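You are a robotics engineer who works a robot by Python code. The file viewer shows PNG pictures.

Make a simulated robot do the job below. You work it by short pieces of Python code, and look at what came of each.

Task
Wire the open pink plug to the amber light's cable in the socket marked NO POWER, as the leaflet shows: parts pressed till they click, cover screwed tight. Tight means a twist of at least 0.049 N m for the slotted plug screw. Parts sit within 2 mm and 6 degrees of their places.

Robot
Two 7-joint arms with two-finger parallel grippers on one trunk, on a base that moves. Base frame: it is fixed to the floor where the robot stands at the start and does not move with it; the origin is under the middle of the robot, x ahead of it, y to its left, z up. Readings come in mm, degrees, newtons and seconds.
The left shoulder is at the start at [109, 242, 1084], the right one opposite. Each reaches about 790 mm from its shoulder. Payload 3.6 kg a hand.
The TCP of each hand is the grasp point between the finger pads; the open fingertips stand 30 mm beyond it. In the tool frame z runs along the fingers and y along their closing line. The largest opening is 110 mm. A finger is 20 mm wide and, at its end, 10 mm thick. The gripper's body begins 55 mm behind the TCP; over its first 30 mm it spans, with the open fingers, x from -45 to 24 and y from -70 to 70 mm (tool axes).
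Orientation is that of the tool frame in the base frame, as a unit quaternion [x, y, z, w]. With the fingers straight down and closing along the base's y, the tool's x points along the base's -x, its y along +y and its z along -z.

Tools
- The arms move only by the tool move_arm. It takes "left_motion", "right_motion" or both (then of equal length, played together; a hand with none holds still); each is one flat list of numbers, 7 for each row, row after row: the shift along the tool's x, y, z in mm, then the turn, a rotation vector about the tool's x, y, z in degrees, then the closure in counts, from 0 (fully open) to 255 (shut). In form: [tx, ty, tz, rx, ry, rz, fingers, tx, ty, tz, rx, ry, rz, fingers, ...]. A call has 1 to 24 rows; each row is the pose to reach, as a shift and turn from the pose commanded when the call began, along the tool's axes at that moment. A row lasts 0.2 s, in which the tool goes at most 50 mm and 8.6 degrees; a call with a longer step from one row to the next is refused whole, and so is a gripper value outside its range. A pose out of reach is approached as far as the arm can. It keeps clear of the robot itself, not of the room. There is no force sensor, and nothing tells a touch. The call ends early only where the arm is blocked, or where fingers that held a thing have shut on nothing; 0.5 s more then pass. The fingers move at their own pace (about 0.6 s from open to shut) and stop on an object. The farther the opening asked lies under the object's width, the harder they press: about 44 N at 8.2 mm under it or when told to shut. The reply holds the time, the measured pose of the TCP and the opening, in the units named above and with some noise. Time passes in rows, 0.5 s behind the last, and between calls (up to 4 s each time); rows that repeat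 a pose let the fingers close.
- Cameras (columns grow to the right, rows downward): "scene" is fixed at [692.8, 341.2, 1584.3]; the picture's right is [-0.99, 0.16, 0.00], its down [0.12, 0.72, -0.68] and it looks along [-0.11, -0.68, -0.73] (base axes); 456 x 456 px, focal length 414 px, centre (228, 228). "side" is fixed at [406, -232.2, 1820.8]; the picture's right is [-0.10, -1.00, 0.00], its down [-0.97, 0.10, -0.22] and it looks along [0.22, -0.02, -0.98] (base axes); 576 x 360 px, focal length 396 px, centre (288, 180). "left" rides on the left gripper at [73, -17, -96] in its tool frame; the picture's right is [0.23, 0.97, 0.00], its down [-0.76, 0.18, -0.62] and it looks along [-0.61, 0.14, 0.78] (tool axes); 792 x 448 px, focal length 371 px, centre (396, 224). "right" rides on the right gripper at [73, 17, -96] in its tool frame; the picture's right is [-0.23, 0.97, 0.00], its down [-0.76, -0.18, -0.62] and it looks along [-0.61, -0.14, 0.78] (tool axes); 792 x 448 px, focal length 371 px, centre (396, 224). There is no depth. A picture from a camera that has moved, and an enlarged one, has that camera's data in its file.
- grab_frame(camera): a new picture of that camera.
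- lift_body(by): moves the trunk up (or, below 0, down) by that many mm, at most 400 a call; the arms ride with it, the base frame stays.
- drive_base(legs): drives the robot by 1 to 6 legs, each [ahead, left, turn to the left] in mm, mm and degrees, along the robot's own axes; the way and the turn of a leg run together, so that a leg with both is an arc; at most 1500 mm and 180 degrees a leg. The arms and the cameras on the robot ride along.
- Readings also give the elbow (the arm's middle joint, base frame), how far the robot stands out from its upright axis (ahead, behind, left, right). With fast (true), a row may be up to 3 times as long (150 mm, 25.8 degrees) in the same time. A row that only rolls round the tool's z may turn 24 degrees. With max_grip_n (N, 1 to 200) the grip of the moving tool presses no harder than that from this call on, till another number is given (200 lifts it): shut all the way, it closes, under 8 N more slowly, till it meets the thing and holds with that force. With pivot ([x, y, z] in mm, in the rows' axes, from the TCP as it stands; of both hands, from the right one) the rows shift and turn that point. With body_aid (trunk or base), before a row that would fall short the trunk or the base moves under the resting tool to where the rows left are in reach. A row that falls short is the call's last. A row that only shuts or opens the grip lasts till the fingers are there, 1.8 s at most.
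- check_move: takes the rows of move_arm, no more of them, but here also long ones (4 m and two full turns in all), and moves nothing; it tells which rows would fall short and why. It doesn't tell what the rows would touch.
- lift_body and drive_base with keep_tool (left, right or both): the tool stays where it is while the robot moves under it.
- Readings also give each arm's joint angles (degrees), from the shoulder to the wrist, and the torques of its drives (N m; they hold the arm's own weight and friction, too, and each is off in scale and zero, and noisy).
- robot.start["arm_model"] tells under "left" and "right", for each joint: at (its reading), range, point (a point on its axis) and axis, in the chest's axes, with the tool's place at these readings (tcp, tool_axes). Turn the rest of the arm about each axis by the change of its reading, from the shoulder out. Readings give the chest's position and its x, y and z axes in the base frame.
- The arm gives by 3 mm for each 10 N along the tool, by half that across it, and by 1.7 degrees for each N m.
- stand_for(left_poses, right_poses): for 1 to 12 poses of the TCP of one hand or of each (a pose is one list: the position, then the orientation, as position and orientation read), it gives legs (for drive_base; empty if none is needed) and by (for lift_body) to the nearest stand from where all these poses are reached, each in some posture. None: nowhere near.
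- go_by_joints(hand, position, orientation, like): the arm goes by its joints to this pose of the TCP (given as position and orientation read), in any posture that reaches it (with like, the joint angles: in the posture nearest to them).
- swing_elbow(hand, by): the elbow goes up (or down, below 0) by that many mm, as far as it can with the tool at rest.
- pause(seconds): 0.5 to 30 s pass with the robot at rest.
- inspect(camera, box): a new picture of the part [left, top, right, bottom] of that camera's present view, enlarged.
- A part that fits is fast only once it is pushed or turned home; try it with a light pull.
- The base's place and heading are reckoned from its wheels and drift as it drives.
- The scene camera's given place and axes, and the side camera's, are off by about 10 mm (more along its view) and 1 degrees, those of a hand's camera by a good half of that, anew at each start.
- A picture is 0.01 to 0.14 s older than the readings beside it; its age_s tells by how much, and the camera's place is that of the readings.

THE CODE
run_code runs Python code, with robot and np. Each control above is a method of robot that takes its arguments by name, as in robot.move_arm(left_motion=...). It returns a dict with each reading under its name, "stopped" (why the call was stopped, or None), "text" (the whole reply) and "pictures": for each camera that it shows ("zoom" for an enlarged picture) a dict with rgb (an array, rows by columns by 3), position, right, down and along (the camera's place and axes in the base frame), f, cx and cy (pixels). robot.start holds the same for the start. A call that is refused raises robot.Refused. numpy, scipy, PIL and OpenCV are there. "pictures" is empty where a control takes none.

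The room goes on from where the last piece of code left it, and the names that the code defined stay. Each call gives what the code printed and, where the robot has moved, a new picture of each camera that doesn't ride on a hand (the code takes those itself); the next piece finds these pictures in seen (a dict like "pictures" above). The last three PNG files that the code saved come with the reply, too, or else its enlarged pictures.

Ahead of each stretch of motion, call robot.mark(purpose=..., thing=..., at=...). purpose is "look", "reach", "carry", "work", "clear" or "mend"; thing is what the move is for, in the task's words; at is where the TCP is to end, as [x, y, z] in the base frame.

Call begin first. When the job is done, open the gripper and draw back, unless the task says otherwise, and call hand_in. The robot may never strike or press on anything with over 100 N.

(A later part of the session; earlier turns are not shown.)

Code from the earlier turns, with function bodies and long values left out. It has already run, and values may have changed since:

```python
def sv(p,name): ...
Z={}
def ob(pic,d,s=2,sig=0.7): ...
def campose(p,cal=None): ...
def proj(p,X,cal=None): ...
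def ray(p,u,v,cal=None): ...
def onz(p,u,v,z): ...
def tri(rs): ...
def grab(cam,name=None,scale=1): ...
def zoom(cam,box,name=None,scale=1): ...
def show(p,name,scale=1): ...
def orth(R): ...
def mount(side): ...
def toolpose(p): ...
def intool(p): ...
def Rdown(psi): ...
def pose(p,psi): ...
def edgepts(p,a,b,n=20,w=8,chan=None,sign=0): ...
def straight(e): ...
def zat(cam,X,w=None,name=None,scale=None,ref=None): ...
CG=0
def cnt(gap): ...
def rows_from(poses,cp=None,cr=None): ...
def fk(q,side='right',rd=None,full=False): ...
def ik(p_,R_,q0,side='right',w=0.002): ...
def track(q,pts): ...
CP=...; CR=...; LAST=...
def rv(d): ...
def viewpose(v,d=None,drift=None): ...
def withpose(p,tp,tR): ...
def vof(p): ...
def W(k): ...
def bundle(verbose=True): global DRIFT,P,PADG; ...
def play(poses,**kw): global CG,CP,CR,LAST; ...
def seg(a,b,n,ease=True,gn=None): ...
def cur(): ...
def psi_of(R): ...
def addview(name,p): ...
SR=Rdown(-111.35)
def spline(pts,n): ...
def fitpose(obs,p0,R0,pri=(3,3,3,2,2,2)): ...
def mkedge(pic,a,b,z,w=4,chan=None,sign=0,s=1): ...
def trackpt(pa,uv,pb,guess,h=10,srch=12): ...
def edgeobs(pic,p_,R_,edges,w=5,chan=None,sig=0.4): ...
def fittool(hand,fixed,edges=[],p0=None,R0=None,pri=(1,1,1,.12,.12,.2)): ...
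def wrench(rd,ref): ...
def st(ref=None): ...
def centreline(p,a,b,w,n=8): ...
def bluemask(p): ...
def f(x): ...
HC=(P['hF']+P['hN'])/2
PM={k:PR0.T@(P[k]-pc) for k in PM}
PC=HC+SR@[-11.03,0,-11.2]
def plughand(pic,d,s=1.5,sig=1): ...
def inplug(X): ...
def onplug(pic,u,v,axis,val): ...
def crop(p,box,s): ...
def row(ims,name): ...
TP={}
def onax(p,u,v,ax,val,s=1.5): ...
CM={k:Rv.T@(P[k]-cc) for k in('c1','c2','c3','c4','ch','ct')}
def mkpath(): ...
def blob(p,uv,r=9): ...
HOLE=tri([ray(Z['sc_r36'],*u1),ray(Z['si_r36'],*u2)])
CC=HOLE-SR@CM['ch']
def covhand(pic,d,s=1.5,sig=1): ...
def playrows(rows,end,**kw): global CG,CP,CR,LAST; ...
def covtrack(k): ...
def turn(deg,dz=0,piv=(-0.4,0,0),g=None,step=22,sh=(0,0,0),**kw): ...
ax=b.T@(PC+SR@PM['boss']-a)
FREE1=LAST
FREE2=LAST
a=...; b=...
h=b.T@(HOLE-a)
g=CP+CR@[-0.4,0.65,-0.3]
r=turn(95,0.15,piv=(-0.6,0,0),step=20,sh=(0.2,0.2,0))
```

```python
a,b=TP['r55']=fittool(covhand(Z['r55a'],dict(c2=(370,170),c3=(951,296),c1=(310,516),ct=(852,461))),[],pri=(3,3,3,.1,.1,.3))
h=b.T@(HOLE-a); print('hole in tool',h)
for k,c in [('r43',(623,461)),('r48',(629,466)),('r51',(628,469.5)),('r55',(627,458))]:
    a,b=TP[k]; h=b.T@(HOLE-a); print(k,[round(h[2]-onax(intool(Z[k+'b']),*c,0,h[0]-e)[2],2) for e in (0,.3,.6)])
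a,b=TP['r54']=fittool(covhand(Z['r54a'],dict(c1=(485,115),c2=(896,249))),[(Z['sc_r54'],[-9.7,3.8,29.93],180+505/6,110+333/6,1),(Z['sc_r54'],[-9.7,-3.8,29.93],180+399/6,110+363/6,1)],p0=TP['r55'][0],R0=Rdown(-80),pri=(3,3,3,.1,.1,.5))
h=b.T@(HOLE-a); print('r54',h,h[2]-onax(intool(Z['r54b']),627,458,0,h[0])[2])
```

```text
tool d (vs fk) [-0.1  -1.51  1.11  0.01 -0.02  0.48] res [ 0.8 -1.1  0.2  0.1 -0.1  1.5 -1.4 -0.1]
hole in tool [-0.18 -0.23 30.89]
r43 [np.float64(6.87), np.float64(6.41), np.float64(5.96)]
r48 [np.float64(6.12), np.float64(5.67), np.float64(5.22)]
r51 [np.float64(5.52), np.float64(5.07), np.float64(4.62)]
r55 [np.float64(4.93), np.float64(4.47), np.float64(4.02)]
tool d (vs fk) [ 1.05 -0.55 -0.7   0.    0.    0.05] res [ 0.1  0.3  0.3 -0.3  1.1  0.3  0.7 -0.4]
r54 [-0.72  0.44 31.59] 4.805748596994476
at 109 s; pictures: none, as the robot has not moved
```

```python
r=play([(CP,CR,cnt(15))]); assert r['right_finger_gap']>10; FREE1=LAST
r=turn(-325,0.1,piv=(-0.6,0,0),step=23.5); st(); FREE2=LAST
Z['r56a']=zoom('right',[265,80,525,227],'a.png',1.5)
Z['r56b']=zoom('right',[326,145,458,220],'c.png',1.5)
Z['sc_r56']=zat('scene',PC+SR@[-30,0,0]); covtrack('sc_r56')
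```

```text
t 109.5 stopped None cmd [ 621.01 -358.87  891.8 ] err [-0.51  0.77  1.1 ] rot [0.22 0.24 0.3 ] gap 15.0 
   q [64.2, 80.7, -45.8, 113.4, -134.3, 119.0, 165.1] tau [8.14, 6.64, 6.77, -1.01, 0.28, 0.1, -0.18]
t 112.8 stopped None cmd [ 621.09 -358.51  891.7 ] 150.0 err [-0.99  1.11  0.1 ] rot [-0.03 -0.11 -0.2 ] gap 15.0 
   q [85.2, 82.9, -69.3, 113.6, -128.6, 112.8, -156.8] tau [7.34, 3.32, 6.59, -0.67, 0.25, 0.06, -0.14]
   fk [ 619.64 -358.09  892.19] fk-cmd (tool) [ 1.47 -0.35 -0.49] F 
sc_r56 [array([-1.44, -0.83]), array([-0.16,  0.45]), array([-0.28,  0.02]), array([-0.11, -0.09]), array([-0.13,  0.01]), array([0.01, 0.07])]
at 113 s; pictures: scene, side, a.png, c.png
```

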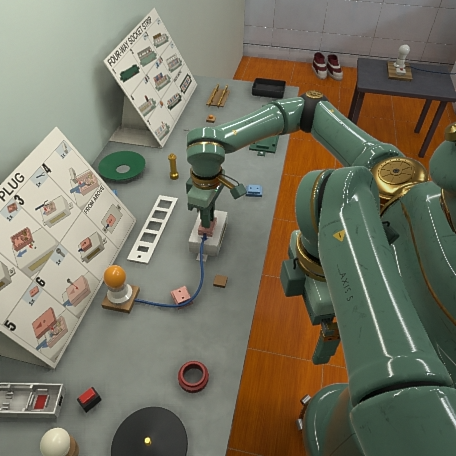

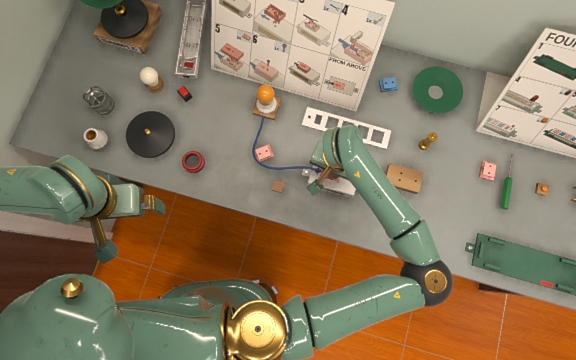

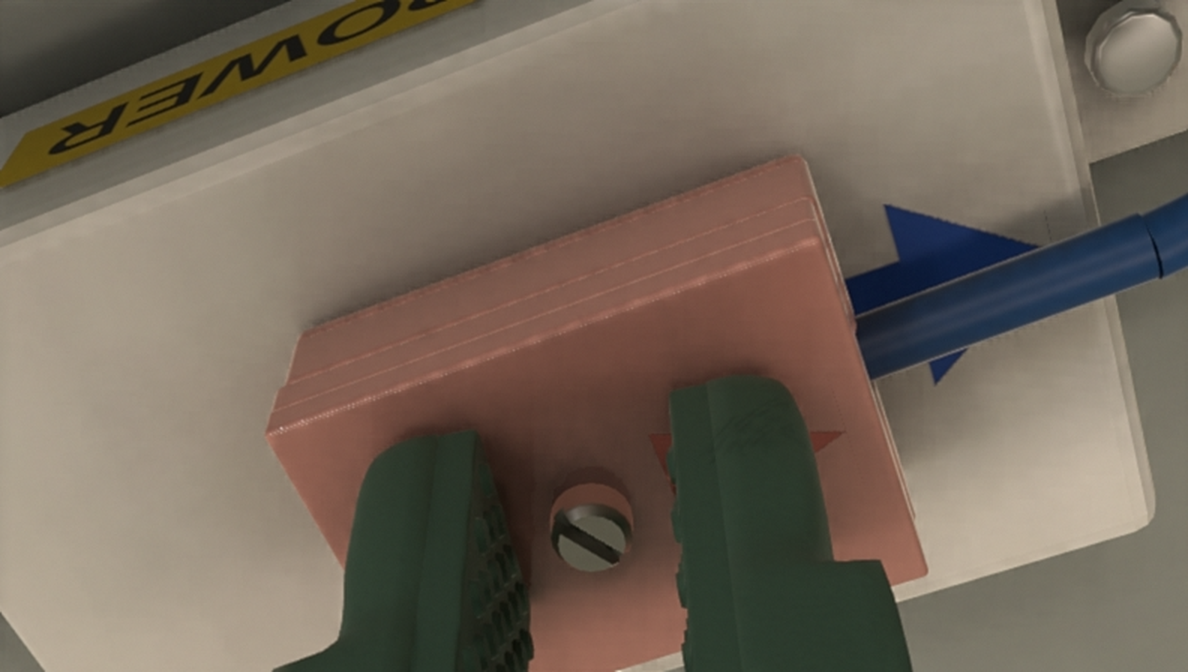

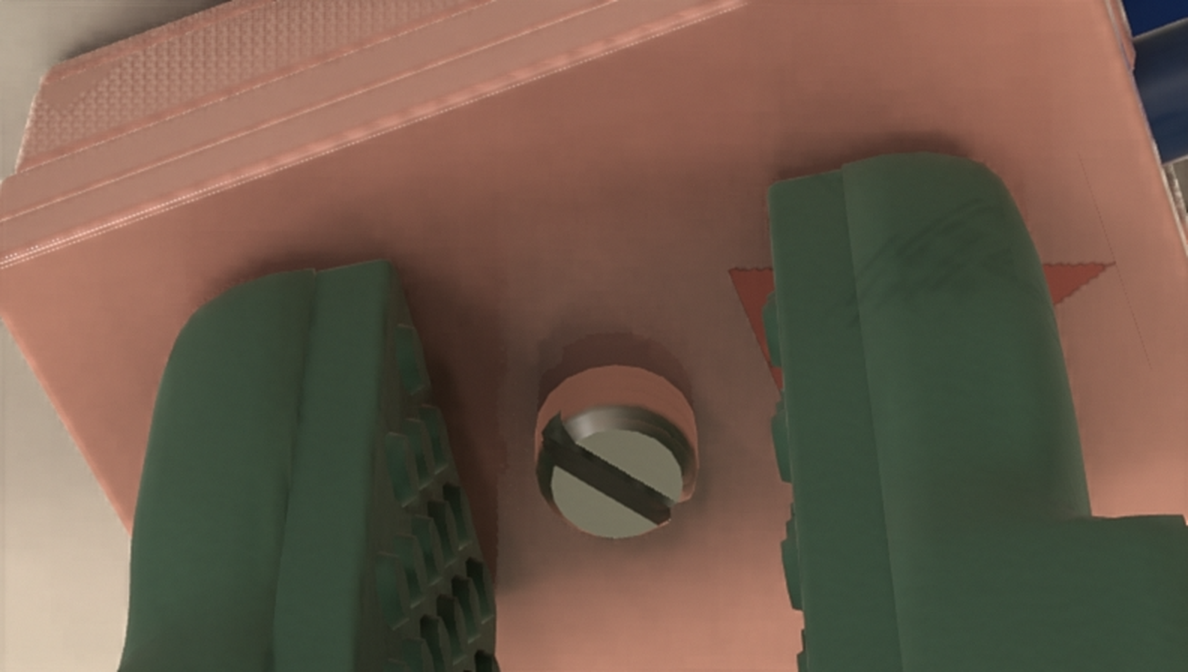

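```python
a,b=TP['r56']=fittool(covhand(Z['r56a'],dict(c2=(264,434),c3=(821,234),c4=(929,576),ct=(846,432))),[],pri=(3,3,3,.1,.1,.3))
h=b.T@(HOLE-a); hd=onax(intool(Z['r56b']),617,484,2,h[2]-4.4); print('hole in tool',h,'head',hd)
d=np.array([hd[0]+0.6,hd[1]+0.15,h[2]-31.2]); print(d); assert np.abs(d).max()<2
g=CP+CR@d
r=play([(g,CR,cnt(15)),(g,CR,255)]); st(FREE2)
Z['r57b']=zoom('right',[326,145,458,220])
r=turn(160,0.25,piv=(-0.6,0,0),step=20); st(FREE1)
Z['r58a']=zoom('right',[265,100,525,247],'a.png',1.5)
Z['r58b']=zoom('right',[326,145,458,220])
row([crop(Z[k],(345,205,465,365),4) for k in('r57b','r58b')],'b.png')
Z['sc_r58']=zat('scene',PC+SR@[-30,0,0]); covtrack('sc_r58')
```

```text
tool d (vs fk) [ 0.2  -0.1   0.56 -0.03 -0.    0.19] res [-0.1 -2.3 -0.9  1.6  1.4  0.2  0.1 -0.2]
hole in tool [-1.38 -1.13 30.62] head [-1.6  -0.79 26.22]
[-1.   -0.64 -0.58]
t 113.6 stopped None cmd [ 621.63 -359.57  892.29] err [-1.33  0.07  0.71] rot [ 0.   0.  -0.2] gap 5.7 
   q [85.5, 82.8, -69.2, 113.2, -128.7, 113.4, -157.4] tau [7.61, 3.23, 6.92, -0.74, 0.39, 0.21, -0.14]
   fk [ 620.58 -359.36  894.19] fk-cmd (tool) [ 1.02 -0.34 -1.9 ] F [ 0.77 -0.1  -1.42]
t 115.7 stopped None cmd [ 622.74 -359.98  892.04] -10.0 err [-0.34  0.28  1.56] rot [ 0.13  0.22 -0.02] gap 5.8 
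   q [78.9, 82.3, -62.1, 112.8, -129.9, 114.3, 2.1] tau [6.6, 4.39, 6.18, -0.43, 0.35, 0.3, -0.09]
   fk [ 623.21 -359.87  894.82] fk-cmd (tool) [ 0.44 -0.19 -2.78] F [-0.6  -0.52  2.98]
sc_r58 [array([-1.38, -0.36]), array([-0.53,  0.91]), array([-0.8 ,  0.12]), array([-0.36, -0.05]), array([-0.33, -0.01]), array([-0.01, -0.02])]
at 116 s; pictures: scene, side, a.png, b.png
```

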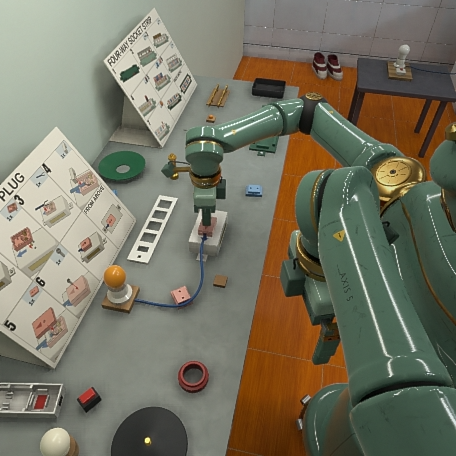

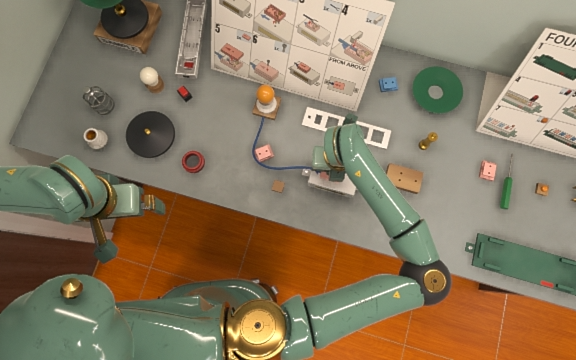

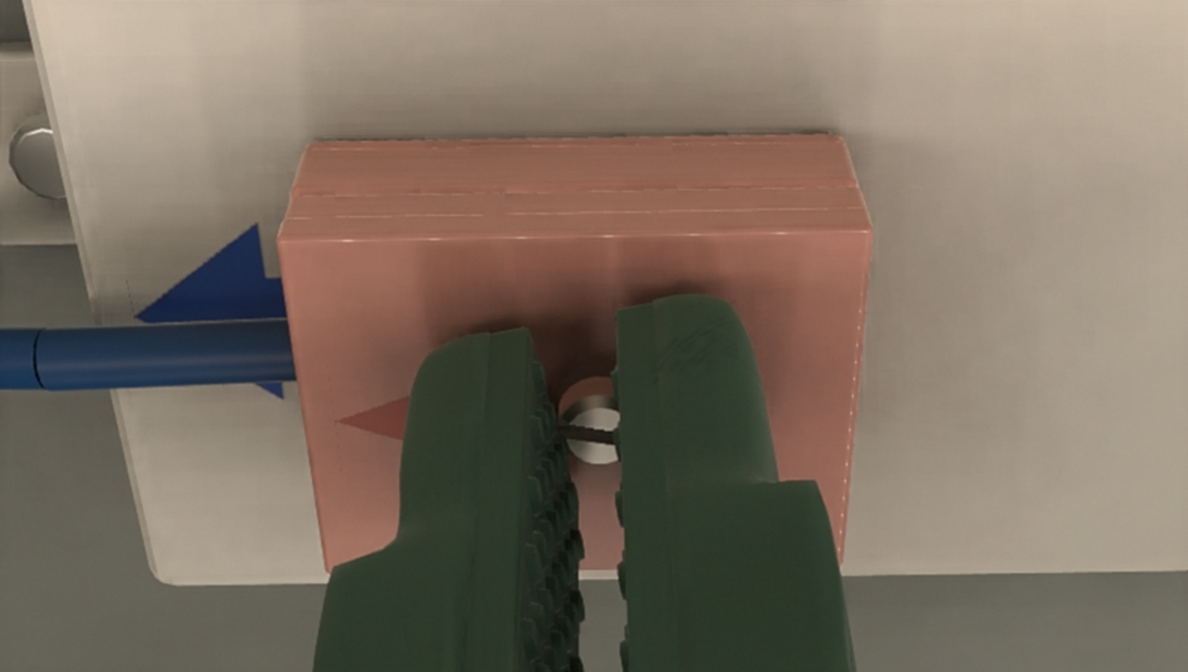

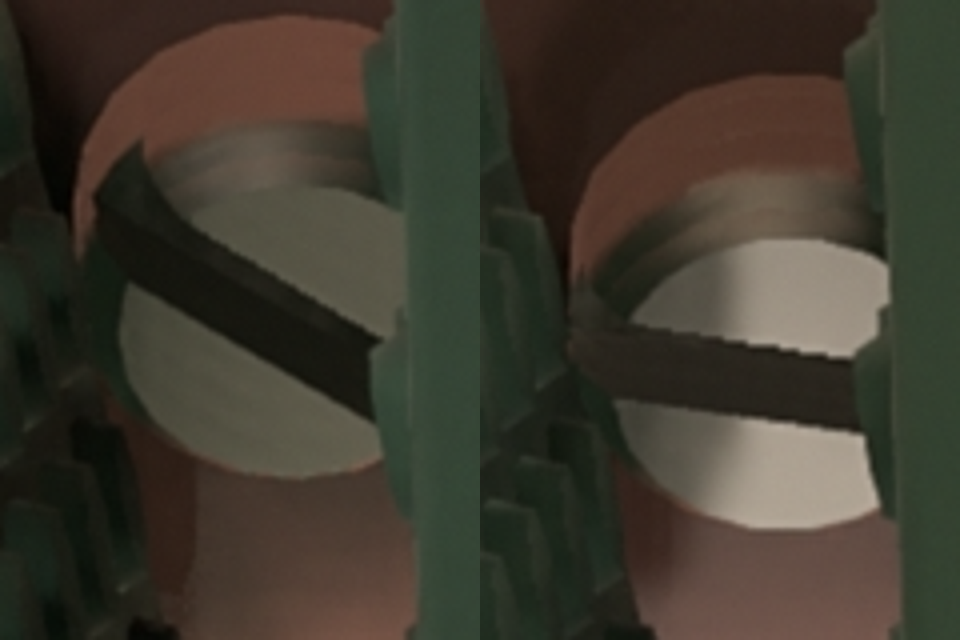

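```python
a,b=TP['r58']=fittool(covhand(Z['r58a'],dict(c4=(276,237),c1=(874,228),ct=(337,421),c3=(328,573))),[],pri=(3,3,3,.1,.1,.5))
h=b.T@(HOLE-a); print('hole in tool',h,'head',onax(intool(Z['r58b']),(345+298/4)*1.5,(205+383/4)*1.5,0,h[0]))
for uv in [(268,170),(226,168),(185,92)]: print(trackpt(Z['sc_r42'],uv,Z['sc_r58'],uv,8,8)[0]-uv)
def slot(k,R,p1,p2,z=27):
    A=onax(intool(Z[k]),345+p1[0]/4,205+p1[1]/4,2,z,1);B=onax(intool(Z[k]),345+p2[0]/4,205+p2[1]/4,2,z,1); d=B-A; w=R@d
    return round(np.degrees(np.arctan2(d[1],d[0]))%180,1),round(np.degrees(np.arctan2(w[1],w[0]))%180,1)
print(slot('r57b',Rdown(150),(128,283),(372,418)),slot('r58b',CR,(137,398),(383,432)))
show(Z['r57b'],'a.png',1.5); show(Z['r58b'],'b.png',1.5); crop(Z['sc_r58'],(180,110,320,250),6).save('c.png')
```

```text
tool d (vs fk) [-1.42  0.32  1.28  0.01 -0.01 -0.04] res [ 0.5  0.5 -0.1 -0.2 -0.  -2.1 -0.4  1.1]
hole in tool [-1.75  0.15 32.51] head [-1.75 -0.24 28.86]
[-2.28  0.66]
[-2.18  0.77]
[-0.07 -0.14]
(np.float64(136.0), np.float64(14.0)) (np.float64(112.0), np.float64(58.0))
at 116 s; pictures: a.png, b.png, c.png
```

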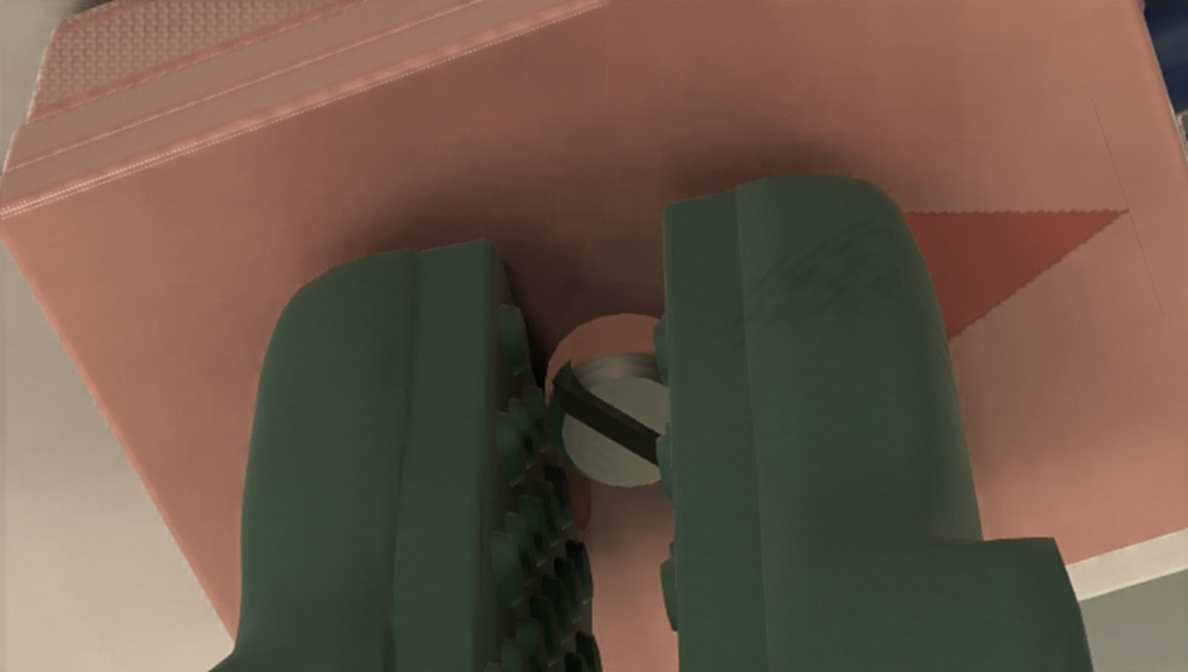

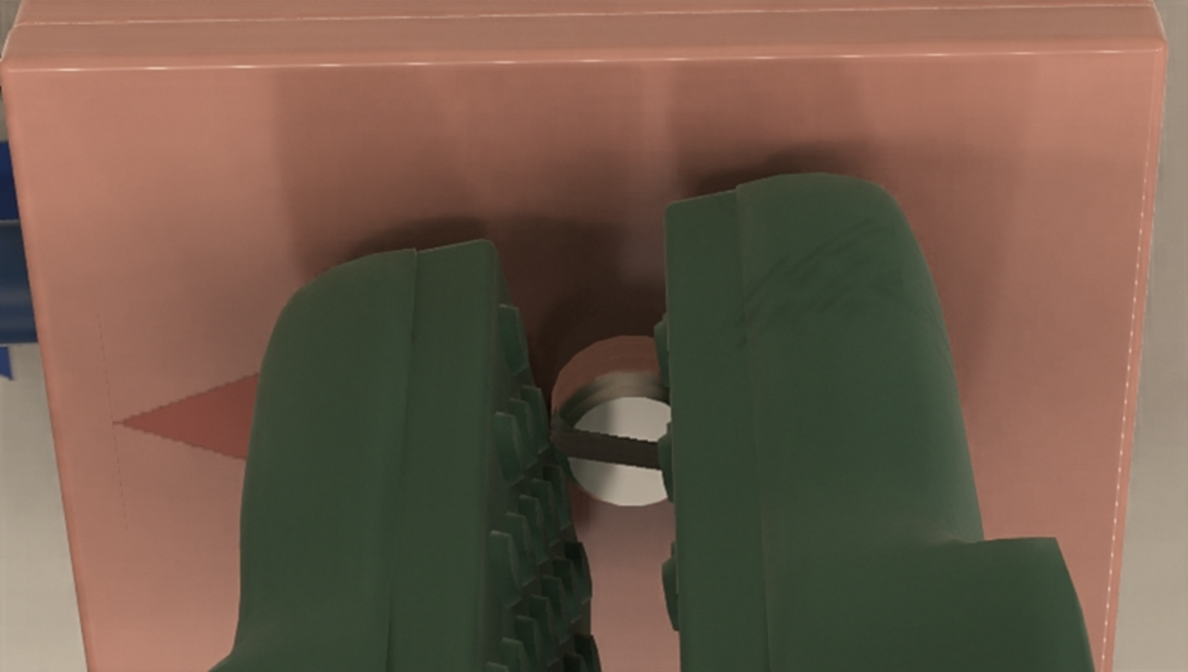

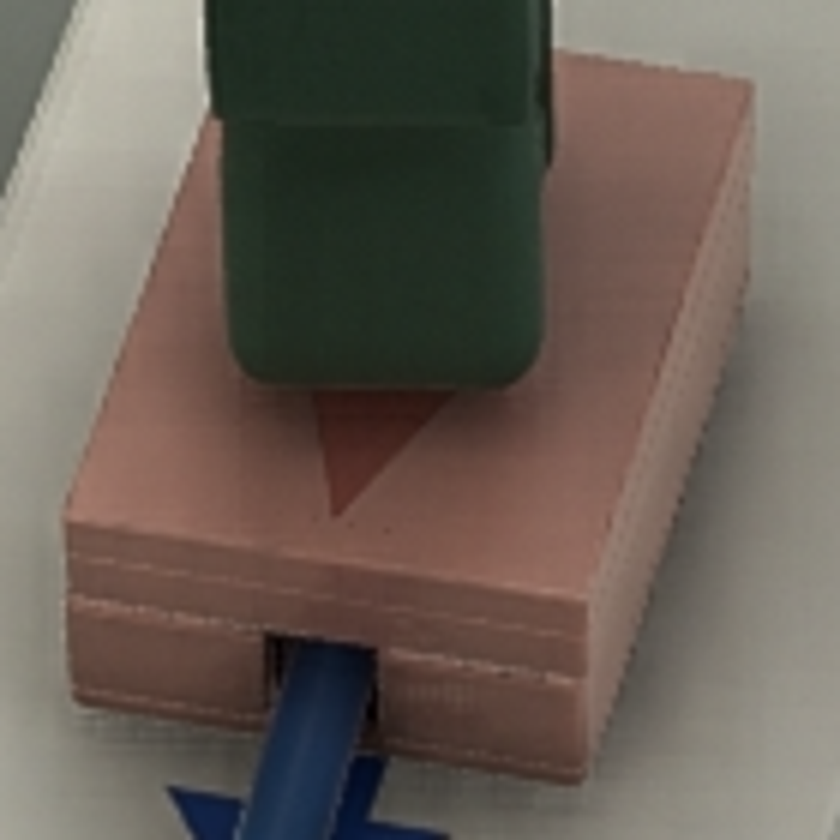

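```python
g=CP+CR@[-0.7,0,0.5]
r=play([(CP,CR,cnt(14)),(g,CR,cnt(14))]); st(); FREE3=LAST
Z['r59a']=zoom('right',[265,100,525,247],'a.png',1.5)
Z['r59b']=zoom('right',[326,145,458,220],'b.png',1.5)
Z['sc_r59']=zat('scene',PC+SR@[-30,0,0]); covtrack('sc_r59')
for uv in [(185,92),(290,94),(172,50)]: print(trackpt(Z['sc_r58'],uv,Z['sc_r59'],uv,8,8)[0]-uv)
```

```text
t 116.6 stopped None cmd [ 622.05 -359.86  891.54] err [-0.95  1.66 -0.04] rot [ 0.13  0.22 -0.02] gap 13.9 
   q [78.7, 82.5, -62.2, 113.1, -129.8, 113.9, 2.3] tau [7.4, 4.7, 6.79, -0.59, 0.23, 0.03, -0.1]
   fk [ 621.91 -359.85  893.44] fk-cmd (tool) [-0.15  0.02 -1.9 ] F 
sc_r59 [array([-1.5 , -0.36]), array([-0.47,  1.16]), array([-0.83,  0.18]), array([-0.33, -0.06]), array([-0.28, -0.01]), array([ 0.01, -0.01])]
[1.77 1.91]
[2.31 2.06]
[2.67 2.09]
at 117 s; pictures: scene, side, a.png, b.png
```

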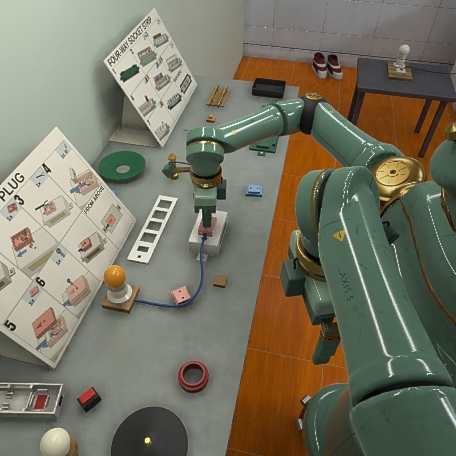

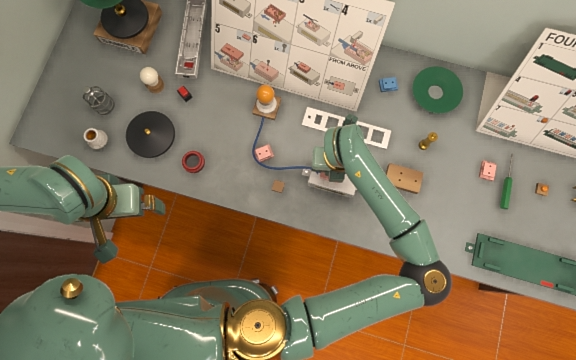

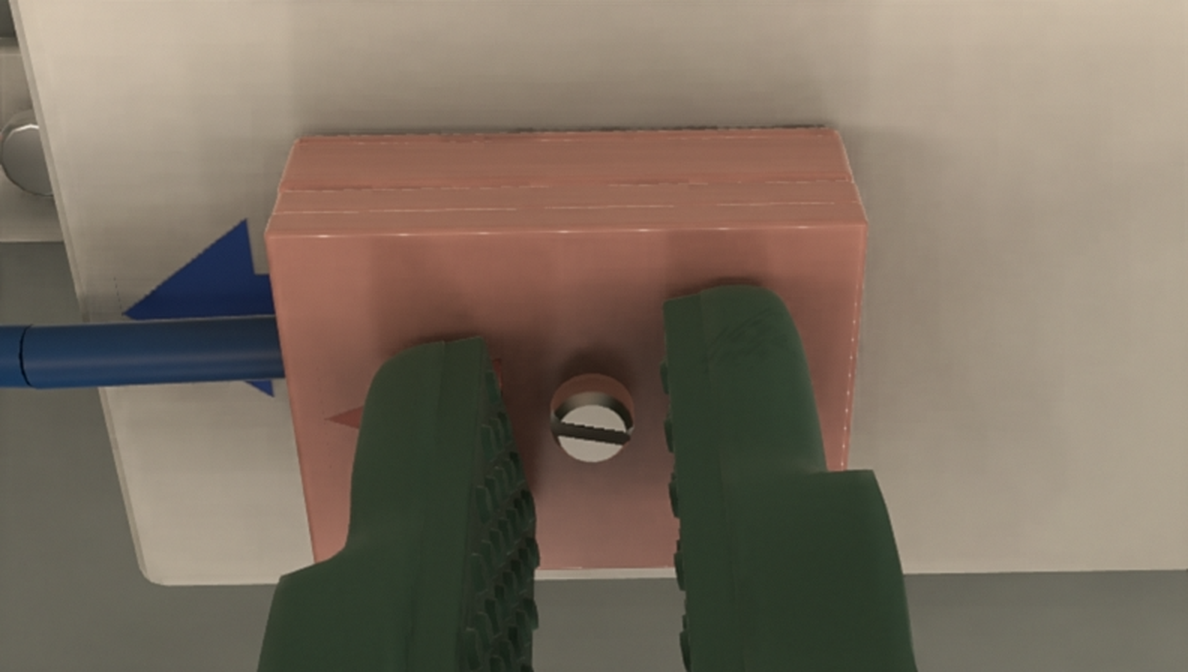

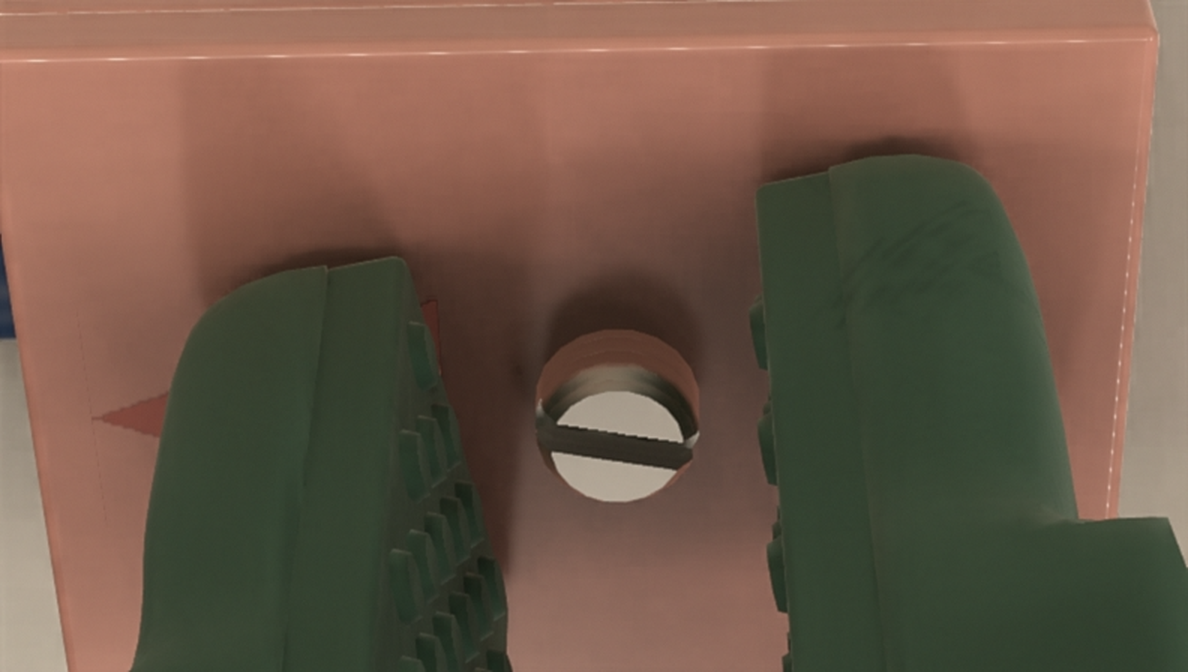

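```python
print(CP, psi_of(CR), CG)
import inspect as _i
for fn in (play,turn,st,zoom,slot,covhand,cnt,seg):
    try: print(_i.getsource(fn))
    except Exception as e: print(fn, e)
pa=zoom('right',[265,100,525,247],'r60a')
pb=zoom('right',[326,145,458,220],'r60b')
```

```text
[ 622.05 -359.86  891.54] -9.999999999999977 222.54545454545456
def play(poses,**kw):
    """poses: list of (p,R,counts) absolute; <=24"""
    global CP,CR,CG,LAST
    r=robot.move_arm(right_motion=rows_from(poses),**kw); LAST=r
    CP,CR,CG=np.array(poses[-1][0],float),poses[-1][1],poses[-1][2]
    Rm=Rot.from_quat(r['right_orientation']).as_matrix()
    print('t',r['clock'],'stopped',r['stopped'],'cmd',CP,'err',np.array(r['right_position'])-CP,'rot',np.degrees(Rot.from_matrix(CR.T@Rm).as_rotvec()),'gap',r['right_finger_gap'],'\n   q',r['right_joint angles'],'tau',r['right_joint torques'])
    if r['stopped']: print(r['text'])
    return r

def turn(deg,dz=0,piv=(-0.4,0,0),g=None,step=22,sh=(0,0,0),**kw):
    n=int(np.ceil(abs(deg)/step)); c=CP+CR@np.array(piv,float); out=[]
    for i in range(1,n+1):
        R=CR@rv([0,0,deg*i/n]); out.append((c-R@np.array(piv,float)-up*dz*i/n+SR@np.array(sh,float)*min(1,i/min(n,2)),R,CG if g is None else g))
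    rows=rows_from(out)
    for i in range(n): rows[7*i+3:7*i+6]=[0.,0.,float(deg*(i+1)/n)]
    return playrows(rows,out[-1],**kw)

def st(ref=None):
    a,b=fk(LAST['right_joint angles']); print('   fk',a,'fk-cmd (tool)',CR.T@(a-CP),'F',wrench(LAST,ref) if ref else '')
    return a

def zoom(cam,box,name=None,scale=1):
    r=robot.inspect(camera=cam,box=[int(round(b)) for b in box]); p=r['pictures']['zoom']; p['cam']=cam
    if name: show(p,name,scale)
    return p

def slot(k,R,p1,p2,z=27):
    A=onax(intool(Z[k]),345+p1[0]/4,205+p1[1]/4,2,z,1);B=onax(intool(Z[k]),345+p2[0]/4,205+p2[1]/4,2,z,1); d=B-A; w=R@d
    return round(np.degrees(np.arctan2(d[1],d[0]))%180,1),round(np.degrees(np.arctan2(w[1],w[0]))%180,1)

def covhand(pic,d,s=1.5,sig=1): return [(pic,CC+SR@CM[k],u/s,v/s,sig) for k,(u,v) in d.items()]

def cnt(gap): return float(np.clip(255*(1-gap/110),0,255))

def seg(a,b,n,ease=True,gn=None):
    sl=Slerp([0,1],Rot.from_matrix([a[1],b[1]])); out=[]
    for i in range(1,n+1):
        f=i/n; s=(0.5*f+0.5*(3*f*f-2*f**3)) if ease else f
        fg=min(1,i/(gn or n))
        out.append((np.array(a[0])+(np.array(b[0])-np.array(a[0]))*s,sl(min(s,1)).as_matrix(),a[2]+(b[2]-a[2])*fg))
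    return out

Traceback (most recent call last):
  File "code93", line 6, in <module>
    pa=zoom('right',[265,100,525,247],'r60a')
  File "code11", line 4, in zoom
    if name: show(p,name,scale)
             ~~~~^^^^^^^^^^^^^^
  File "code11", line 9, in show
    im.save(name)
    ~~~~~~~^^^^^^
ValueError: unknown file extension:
at 117 s; pictures: 331_zoom.png
```

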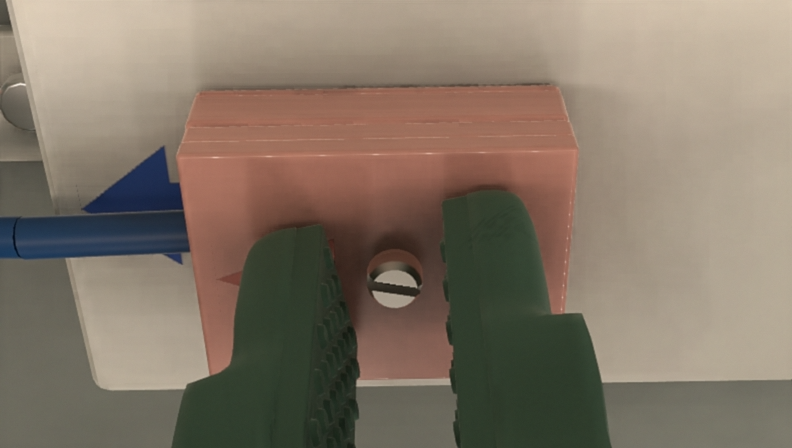

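```python
pa=zoom('right',[265,100,525,247],'r60a.png',1.5)
pb=zoom('right',[326,145,458,220],'r60b.png',1.5)
print(CM, CC, HOLE, HC)
```

```text
{'c1': array([ 24.87, -17.93,  -0.01]), 'c2': array([24.73, 17.93,  0.07]), 'c3': array([-24.69,  17.88,  -0.11]), 'c4': array([-24.9 , -17.88,   0.05]), 'ch': array([ 2. , -0.1,  0. ]), 'ct': array([-21.8,  -0.1,  -0.2])} [ 620.71 -357.85  861.02] [ 620.08 -359.75  861.02] [ 617.29 -368.02  841.85]
at 117 s; pictures: r60a.png, r60b.png
```

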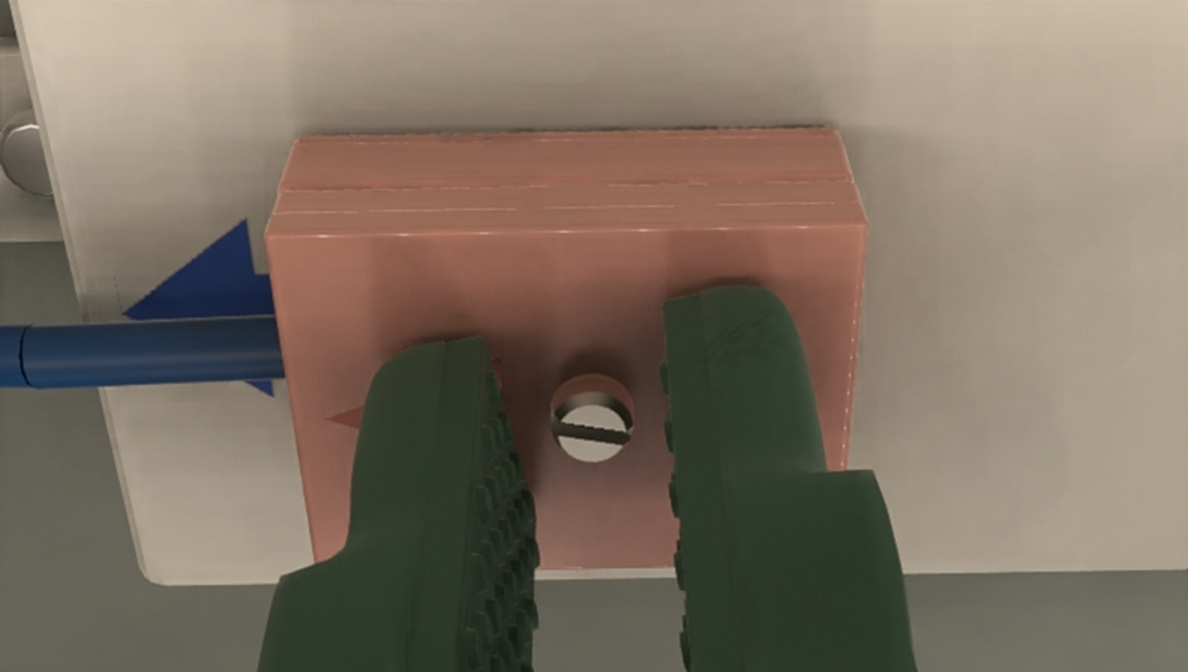

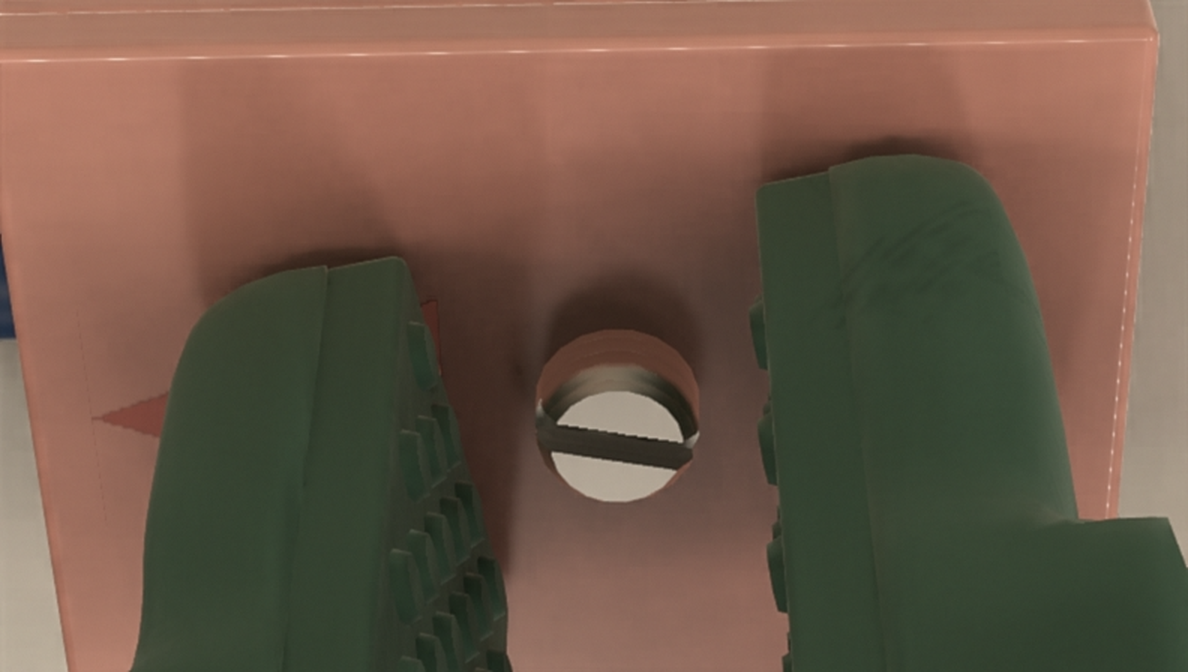

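```python
Z['r60a']=pa; Z['r60b']=pb
p_,R_=fittool(covhand(pa,{'c4':(264,235),'c1':(869,224),'ct':(324,419)}),[])
print('hole in tool',R_.T@(HOLE-p_))
for z in (26.8,27.2,27.6): print(z,onax(intool(pb),617,446,2,z))
st(FREE3)
print(LAST['right_joint angles'],LAST['right_joint torques'])
```

```text
tool d (vs fk) [-1.35  0.58  1.51 -0.02 -0.    0.03] res [-0.3  0.2 -0.2  0.4  0.9 -0.7]
hole in tool [-0.55 -0.36 30.91]
26.8 [-0.01 -0.44 26.8 ]
27.2 [-0.27 -0.5  27.2 ]
27.6 [-0.54 -0.55 27.6 ]
   fk [ 621.91 -359.85  893.44] fk-cmd (tool) [-0.15  0.02 -1.9 ] F [0. 0. 0.]
[78.7, 82.5, -62.2, 113.1, -129.8, 113.9, 2.3] [7.4, 4.7, 6.79, -0.59, 0.23, 0.03, -0.1]
at 117 s; pictures: none, as the robot has not moved
```

```python
tgt=CP+CR@np.array([0,-0.45,0.5])
robot.mark(purpose='work',thing='slotted plug screw',at=[float(v) for v in tgt])
r=play([(tgt,CR,CG),(tgt,CR,255.)],max_grip_n=15)
st(FREE3)
Z['r61a']=zoom('right',[265,100,525,247],'r61a.png',1.5)
Z['r61b']=zoom('right',[326,145,458,220],'r61b.png',1.5)
```

```text
t 117.9 stopped None cmd [ 622.13 -359.41  891.04] err [-1.83  0.51 -0.04] rot [ 0.23 -0.02  0.1 ] gap 6.1 
   q [78.7, 82.4, -62.2, 113.0, -129.8, 114.4, 2.1] tau [7.66, 3.39, 6.65, -1.33, -0.04, -0.19, -0.13]
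   fk [ 620.83 -359.36  893.53] fk-cmd (tool) [-1.29  0.17 -2.49] F [1.43 0.26 1.28]
at 118 s; pictures: scene, side, r61a.png, r61b.png
```

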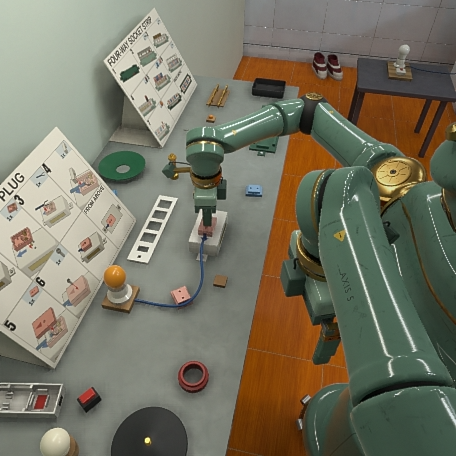

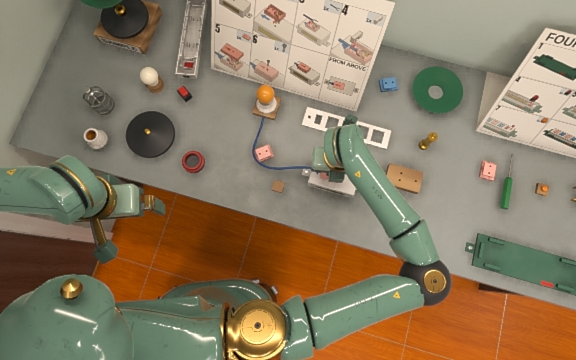

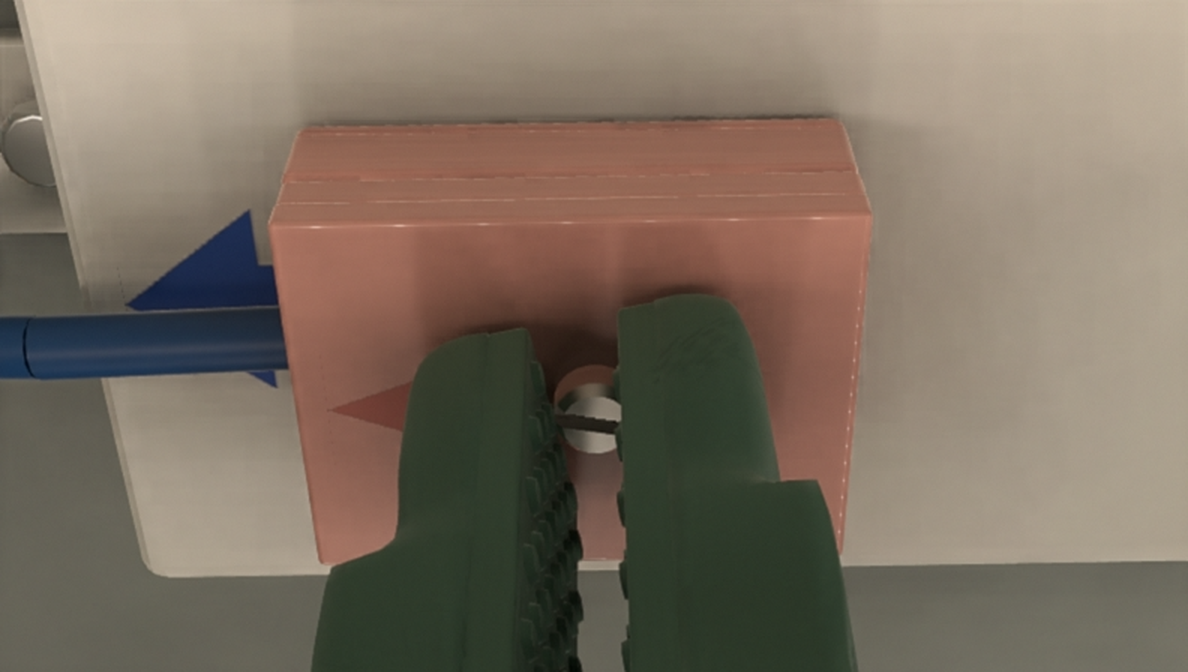

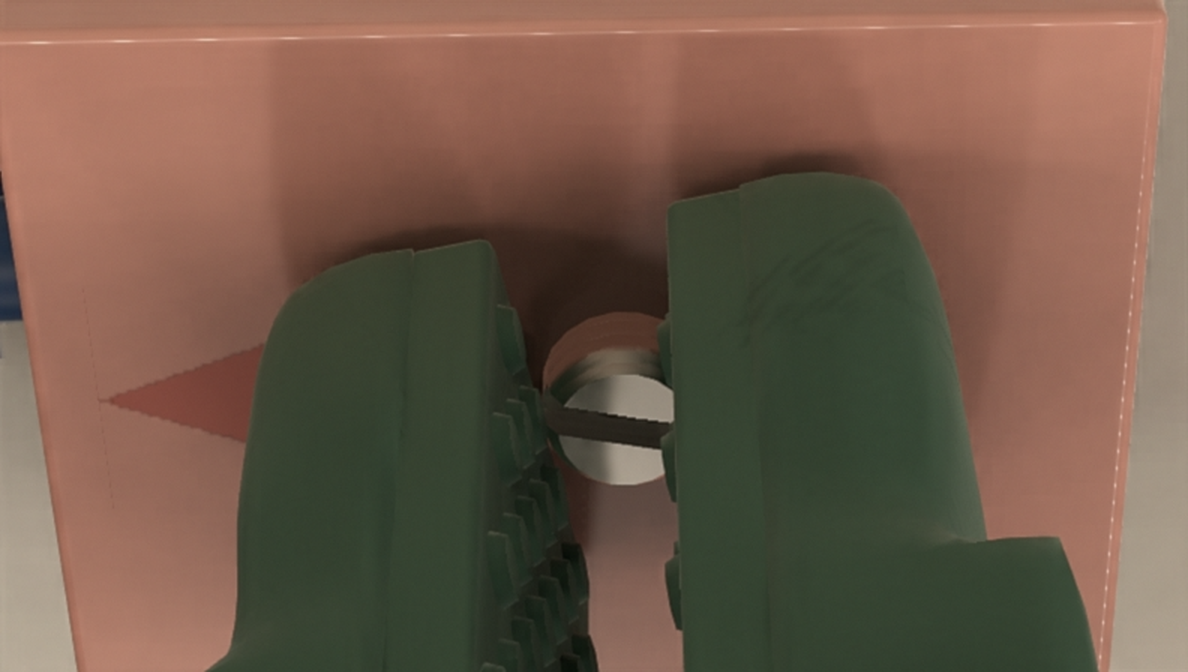

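```python
pa=Z['r61a'];pb=Z['r61b']
p_,R_=fittool(covhand(pa,{'c4':(269,224),'c1':(874,213),'ct':(328,410)}),[])
h=R_.T@(HOLE-p_); print('hole in tool',h)
for z in (26.8,27.2,27.6): print(z,onax(intool(pb),624,429,2,z))
r=turn(60,dz=0.4,piv=(-0.4,0,0),step=15)
st(FREE3)
Z['r62a']=zoom('right',[265,100,525,247],'r62a.png',1.5)
Z['r62b']=zoom('right',[326,145,458,220],'r62b.png',1.5)
row([crop(Z[k],(345,205,465,365),4) for k in ('r61b','r62b')],'cmp.png')
```

```text
tool d (vs fk) [-0.75  0.32  1.12 -0.02  0.01  0.02] res [-0.6  0.4 -0.1  0.4  1.2 -1.5]
hole in tool [ 0.11  0.21 31.39]
26.8 [ 0.8   0.05 26.8 ]
27.2 [ 0.54 -0.   27.2 ]
27.6 [ 0.28 -0.06 27.6 ]
t 119.2 stopped None cmd [ 621.88 -359.72  890.64] -70.0 err [ 0.22 -0.38  0.76] rot [-0.04 -0.25 -0.11] gap 6.4 
   q [73.9, 82.0, -56.8, 112.8, -130.9, 115.4, 61.2] tau [8.03, 4.46, 6.58, -1.19, -0.01, -0.2, -0.18]
   fk [ 622.01 -360.2   893.9 ] fk-cmd (tool) [ 0.49  0.04 -3.26] F [ 0.99 -0.88  0.68]
at 119 s; pictures: scene, side, r62a.png, r62b.png, cmp.png
```

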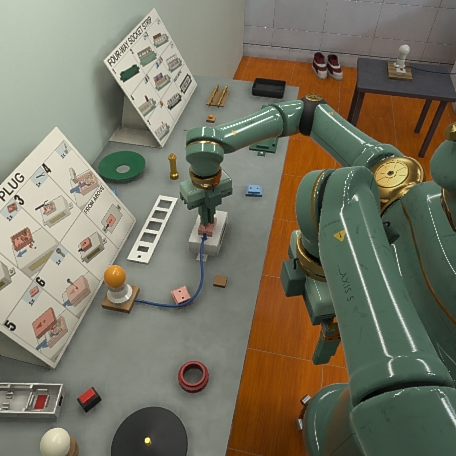

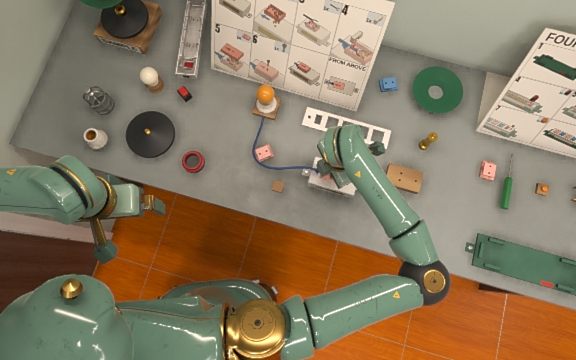

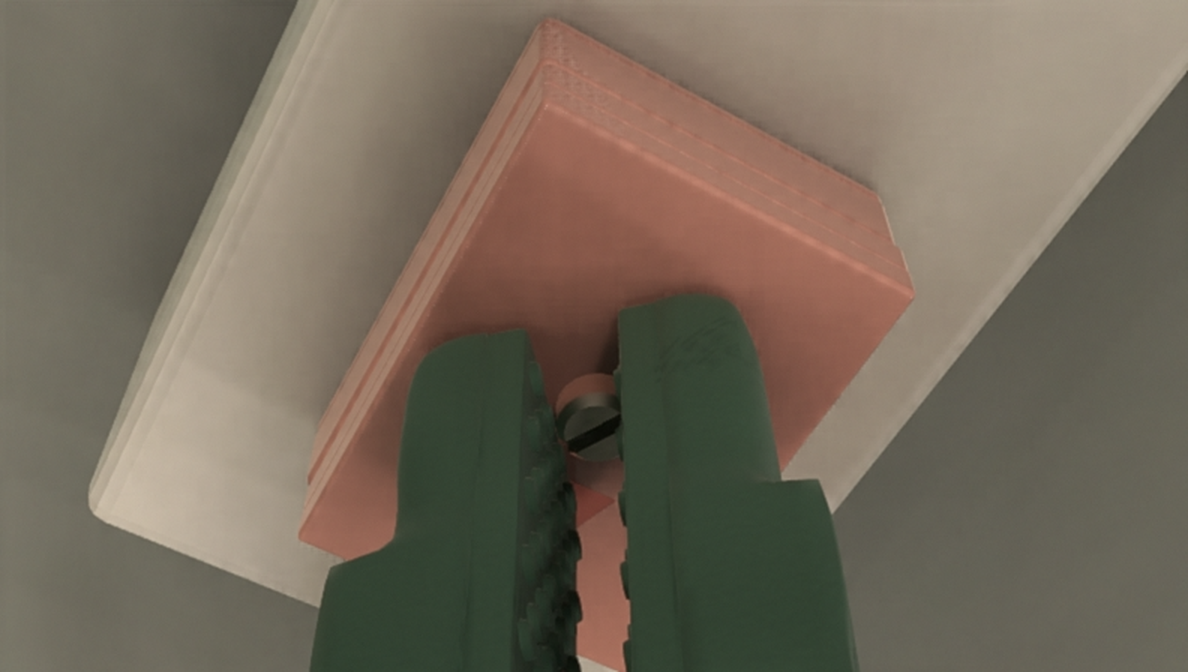

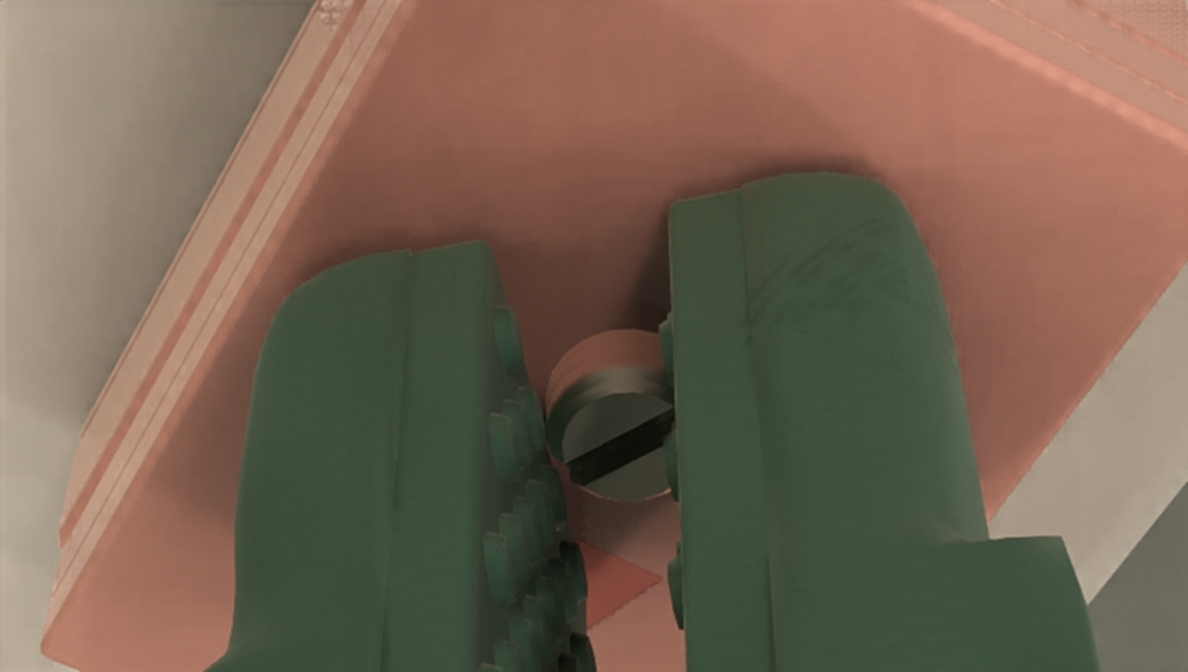

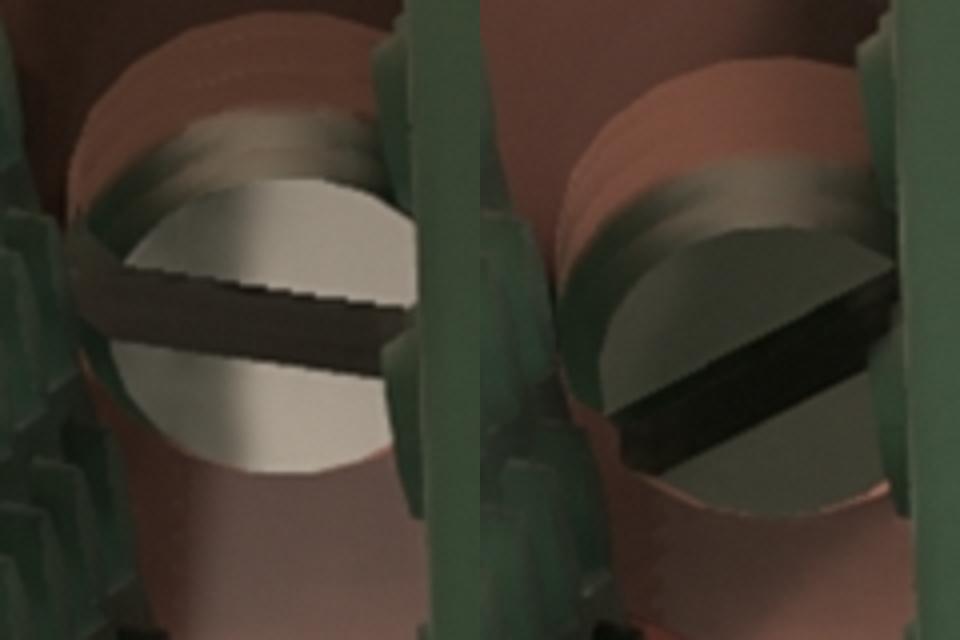

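```python
R61=Rdown(-10)
print(slot('r61b',R61,(122,266),(410,310)), slot('r61b',R61,(112,339),(380,377)))
print(slot('r62b',CR,(605-480,415),(890-480,266)), slot('r62b',CR,(660-480,474),(865-480,371)))
pa=Z['r62a'];pb=Z['r62b']
p_,R_=fittool(covhand(pa,{'c4':(298,538),'c1':(546,102),'c2':(915,294)}),[])
h=R_.T@(HOLE-p_); print('hole in tool',h)
for z in (26.8,27.2,27.6): print(z,onax(intool(pb),628,447,2,z))
g=robot.grab_frame(camera='side'); print([k for k in g.keys()]); print(g['text'][:600])
Z['sc_r62']=zat('scene',PC+SR@np.array([-30,0,0]),name='sc_r62.png'); covtrack('sc_r62')
```

```text
(np.float64(112.8), np.float64(57.2)) (np.float64(112.2), np.float64(57.8))
(np.float64(70.4), np.float64(39.6)) (np.float64(71.3), np.float64(38.7))
tool d (vs fk) [-0.02  1.48  0.4  -0.02 -0.02  0.01] res [ 0.6  0.2 -0.  -1.1 -0.4  0.7]
hole in tool [-1.03  0.21 32.49]
26.8 [-0.17  0.02 26.8 ]
27.2 [-0.43 -0.03 27.2 ]
27.6 [-0.7  -0.09 27.6 ]
['stopped', 'text', 'taken', 'pictures']
taken
sc_r62 [array([-1.2 , -0.05]), array([-0.68,  1.11]), array([-0.7,  0.6]), array([-0.58,  0.09]), array([-0.7 ,  0.89]), array([-0.04,  0.06])]
at 119 s; pictures: sc_r62.png
```

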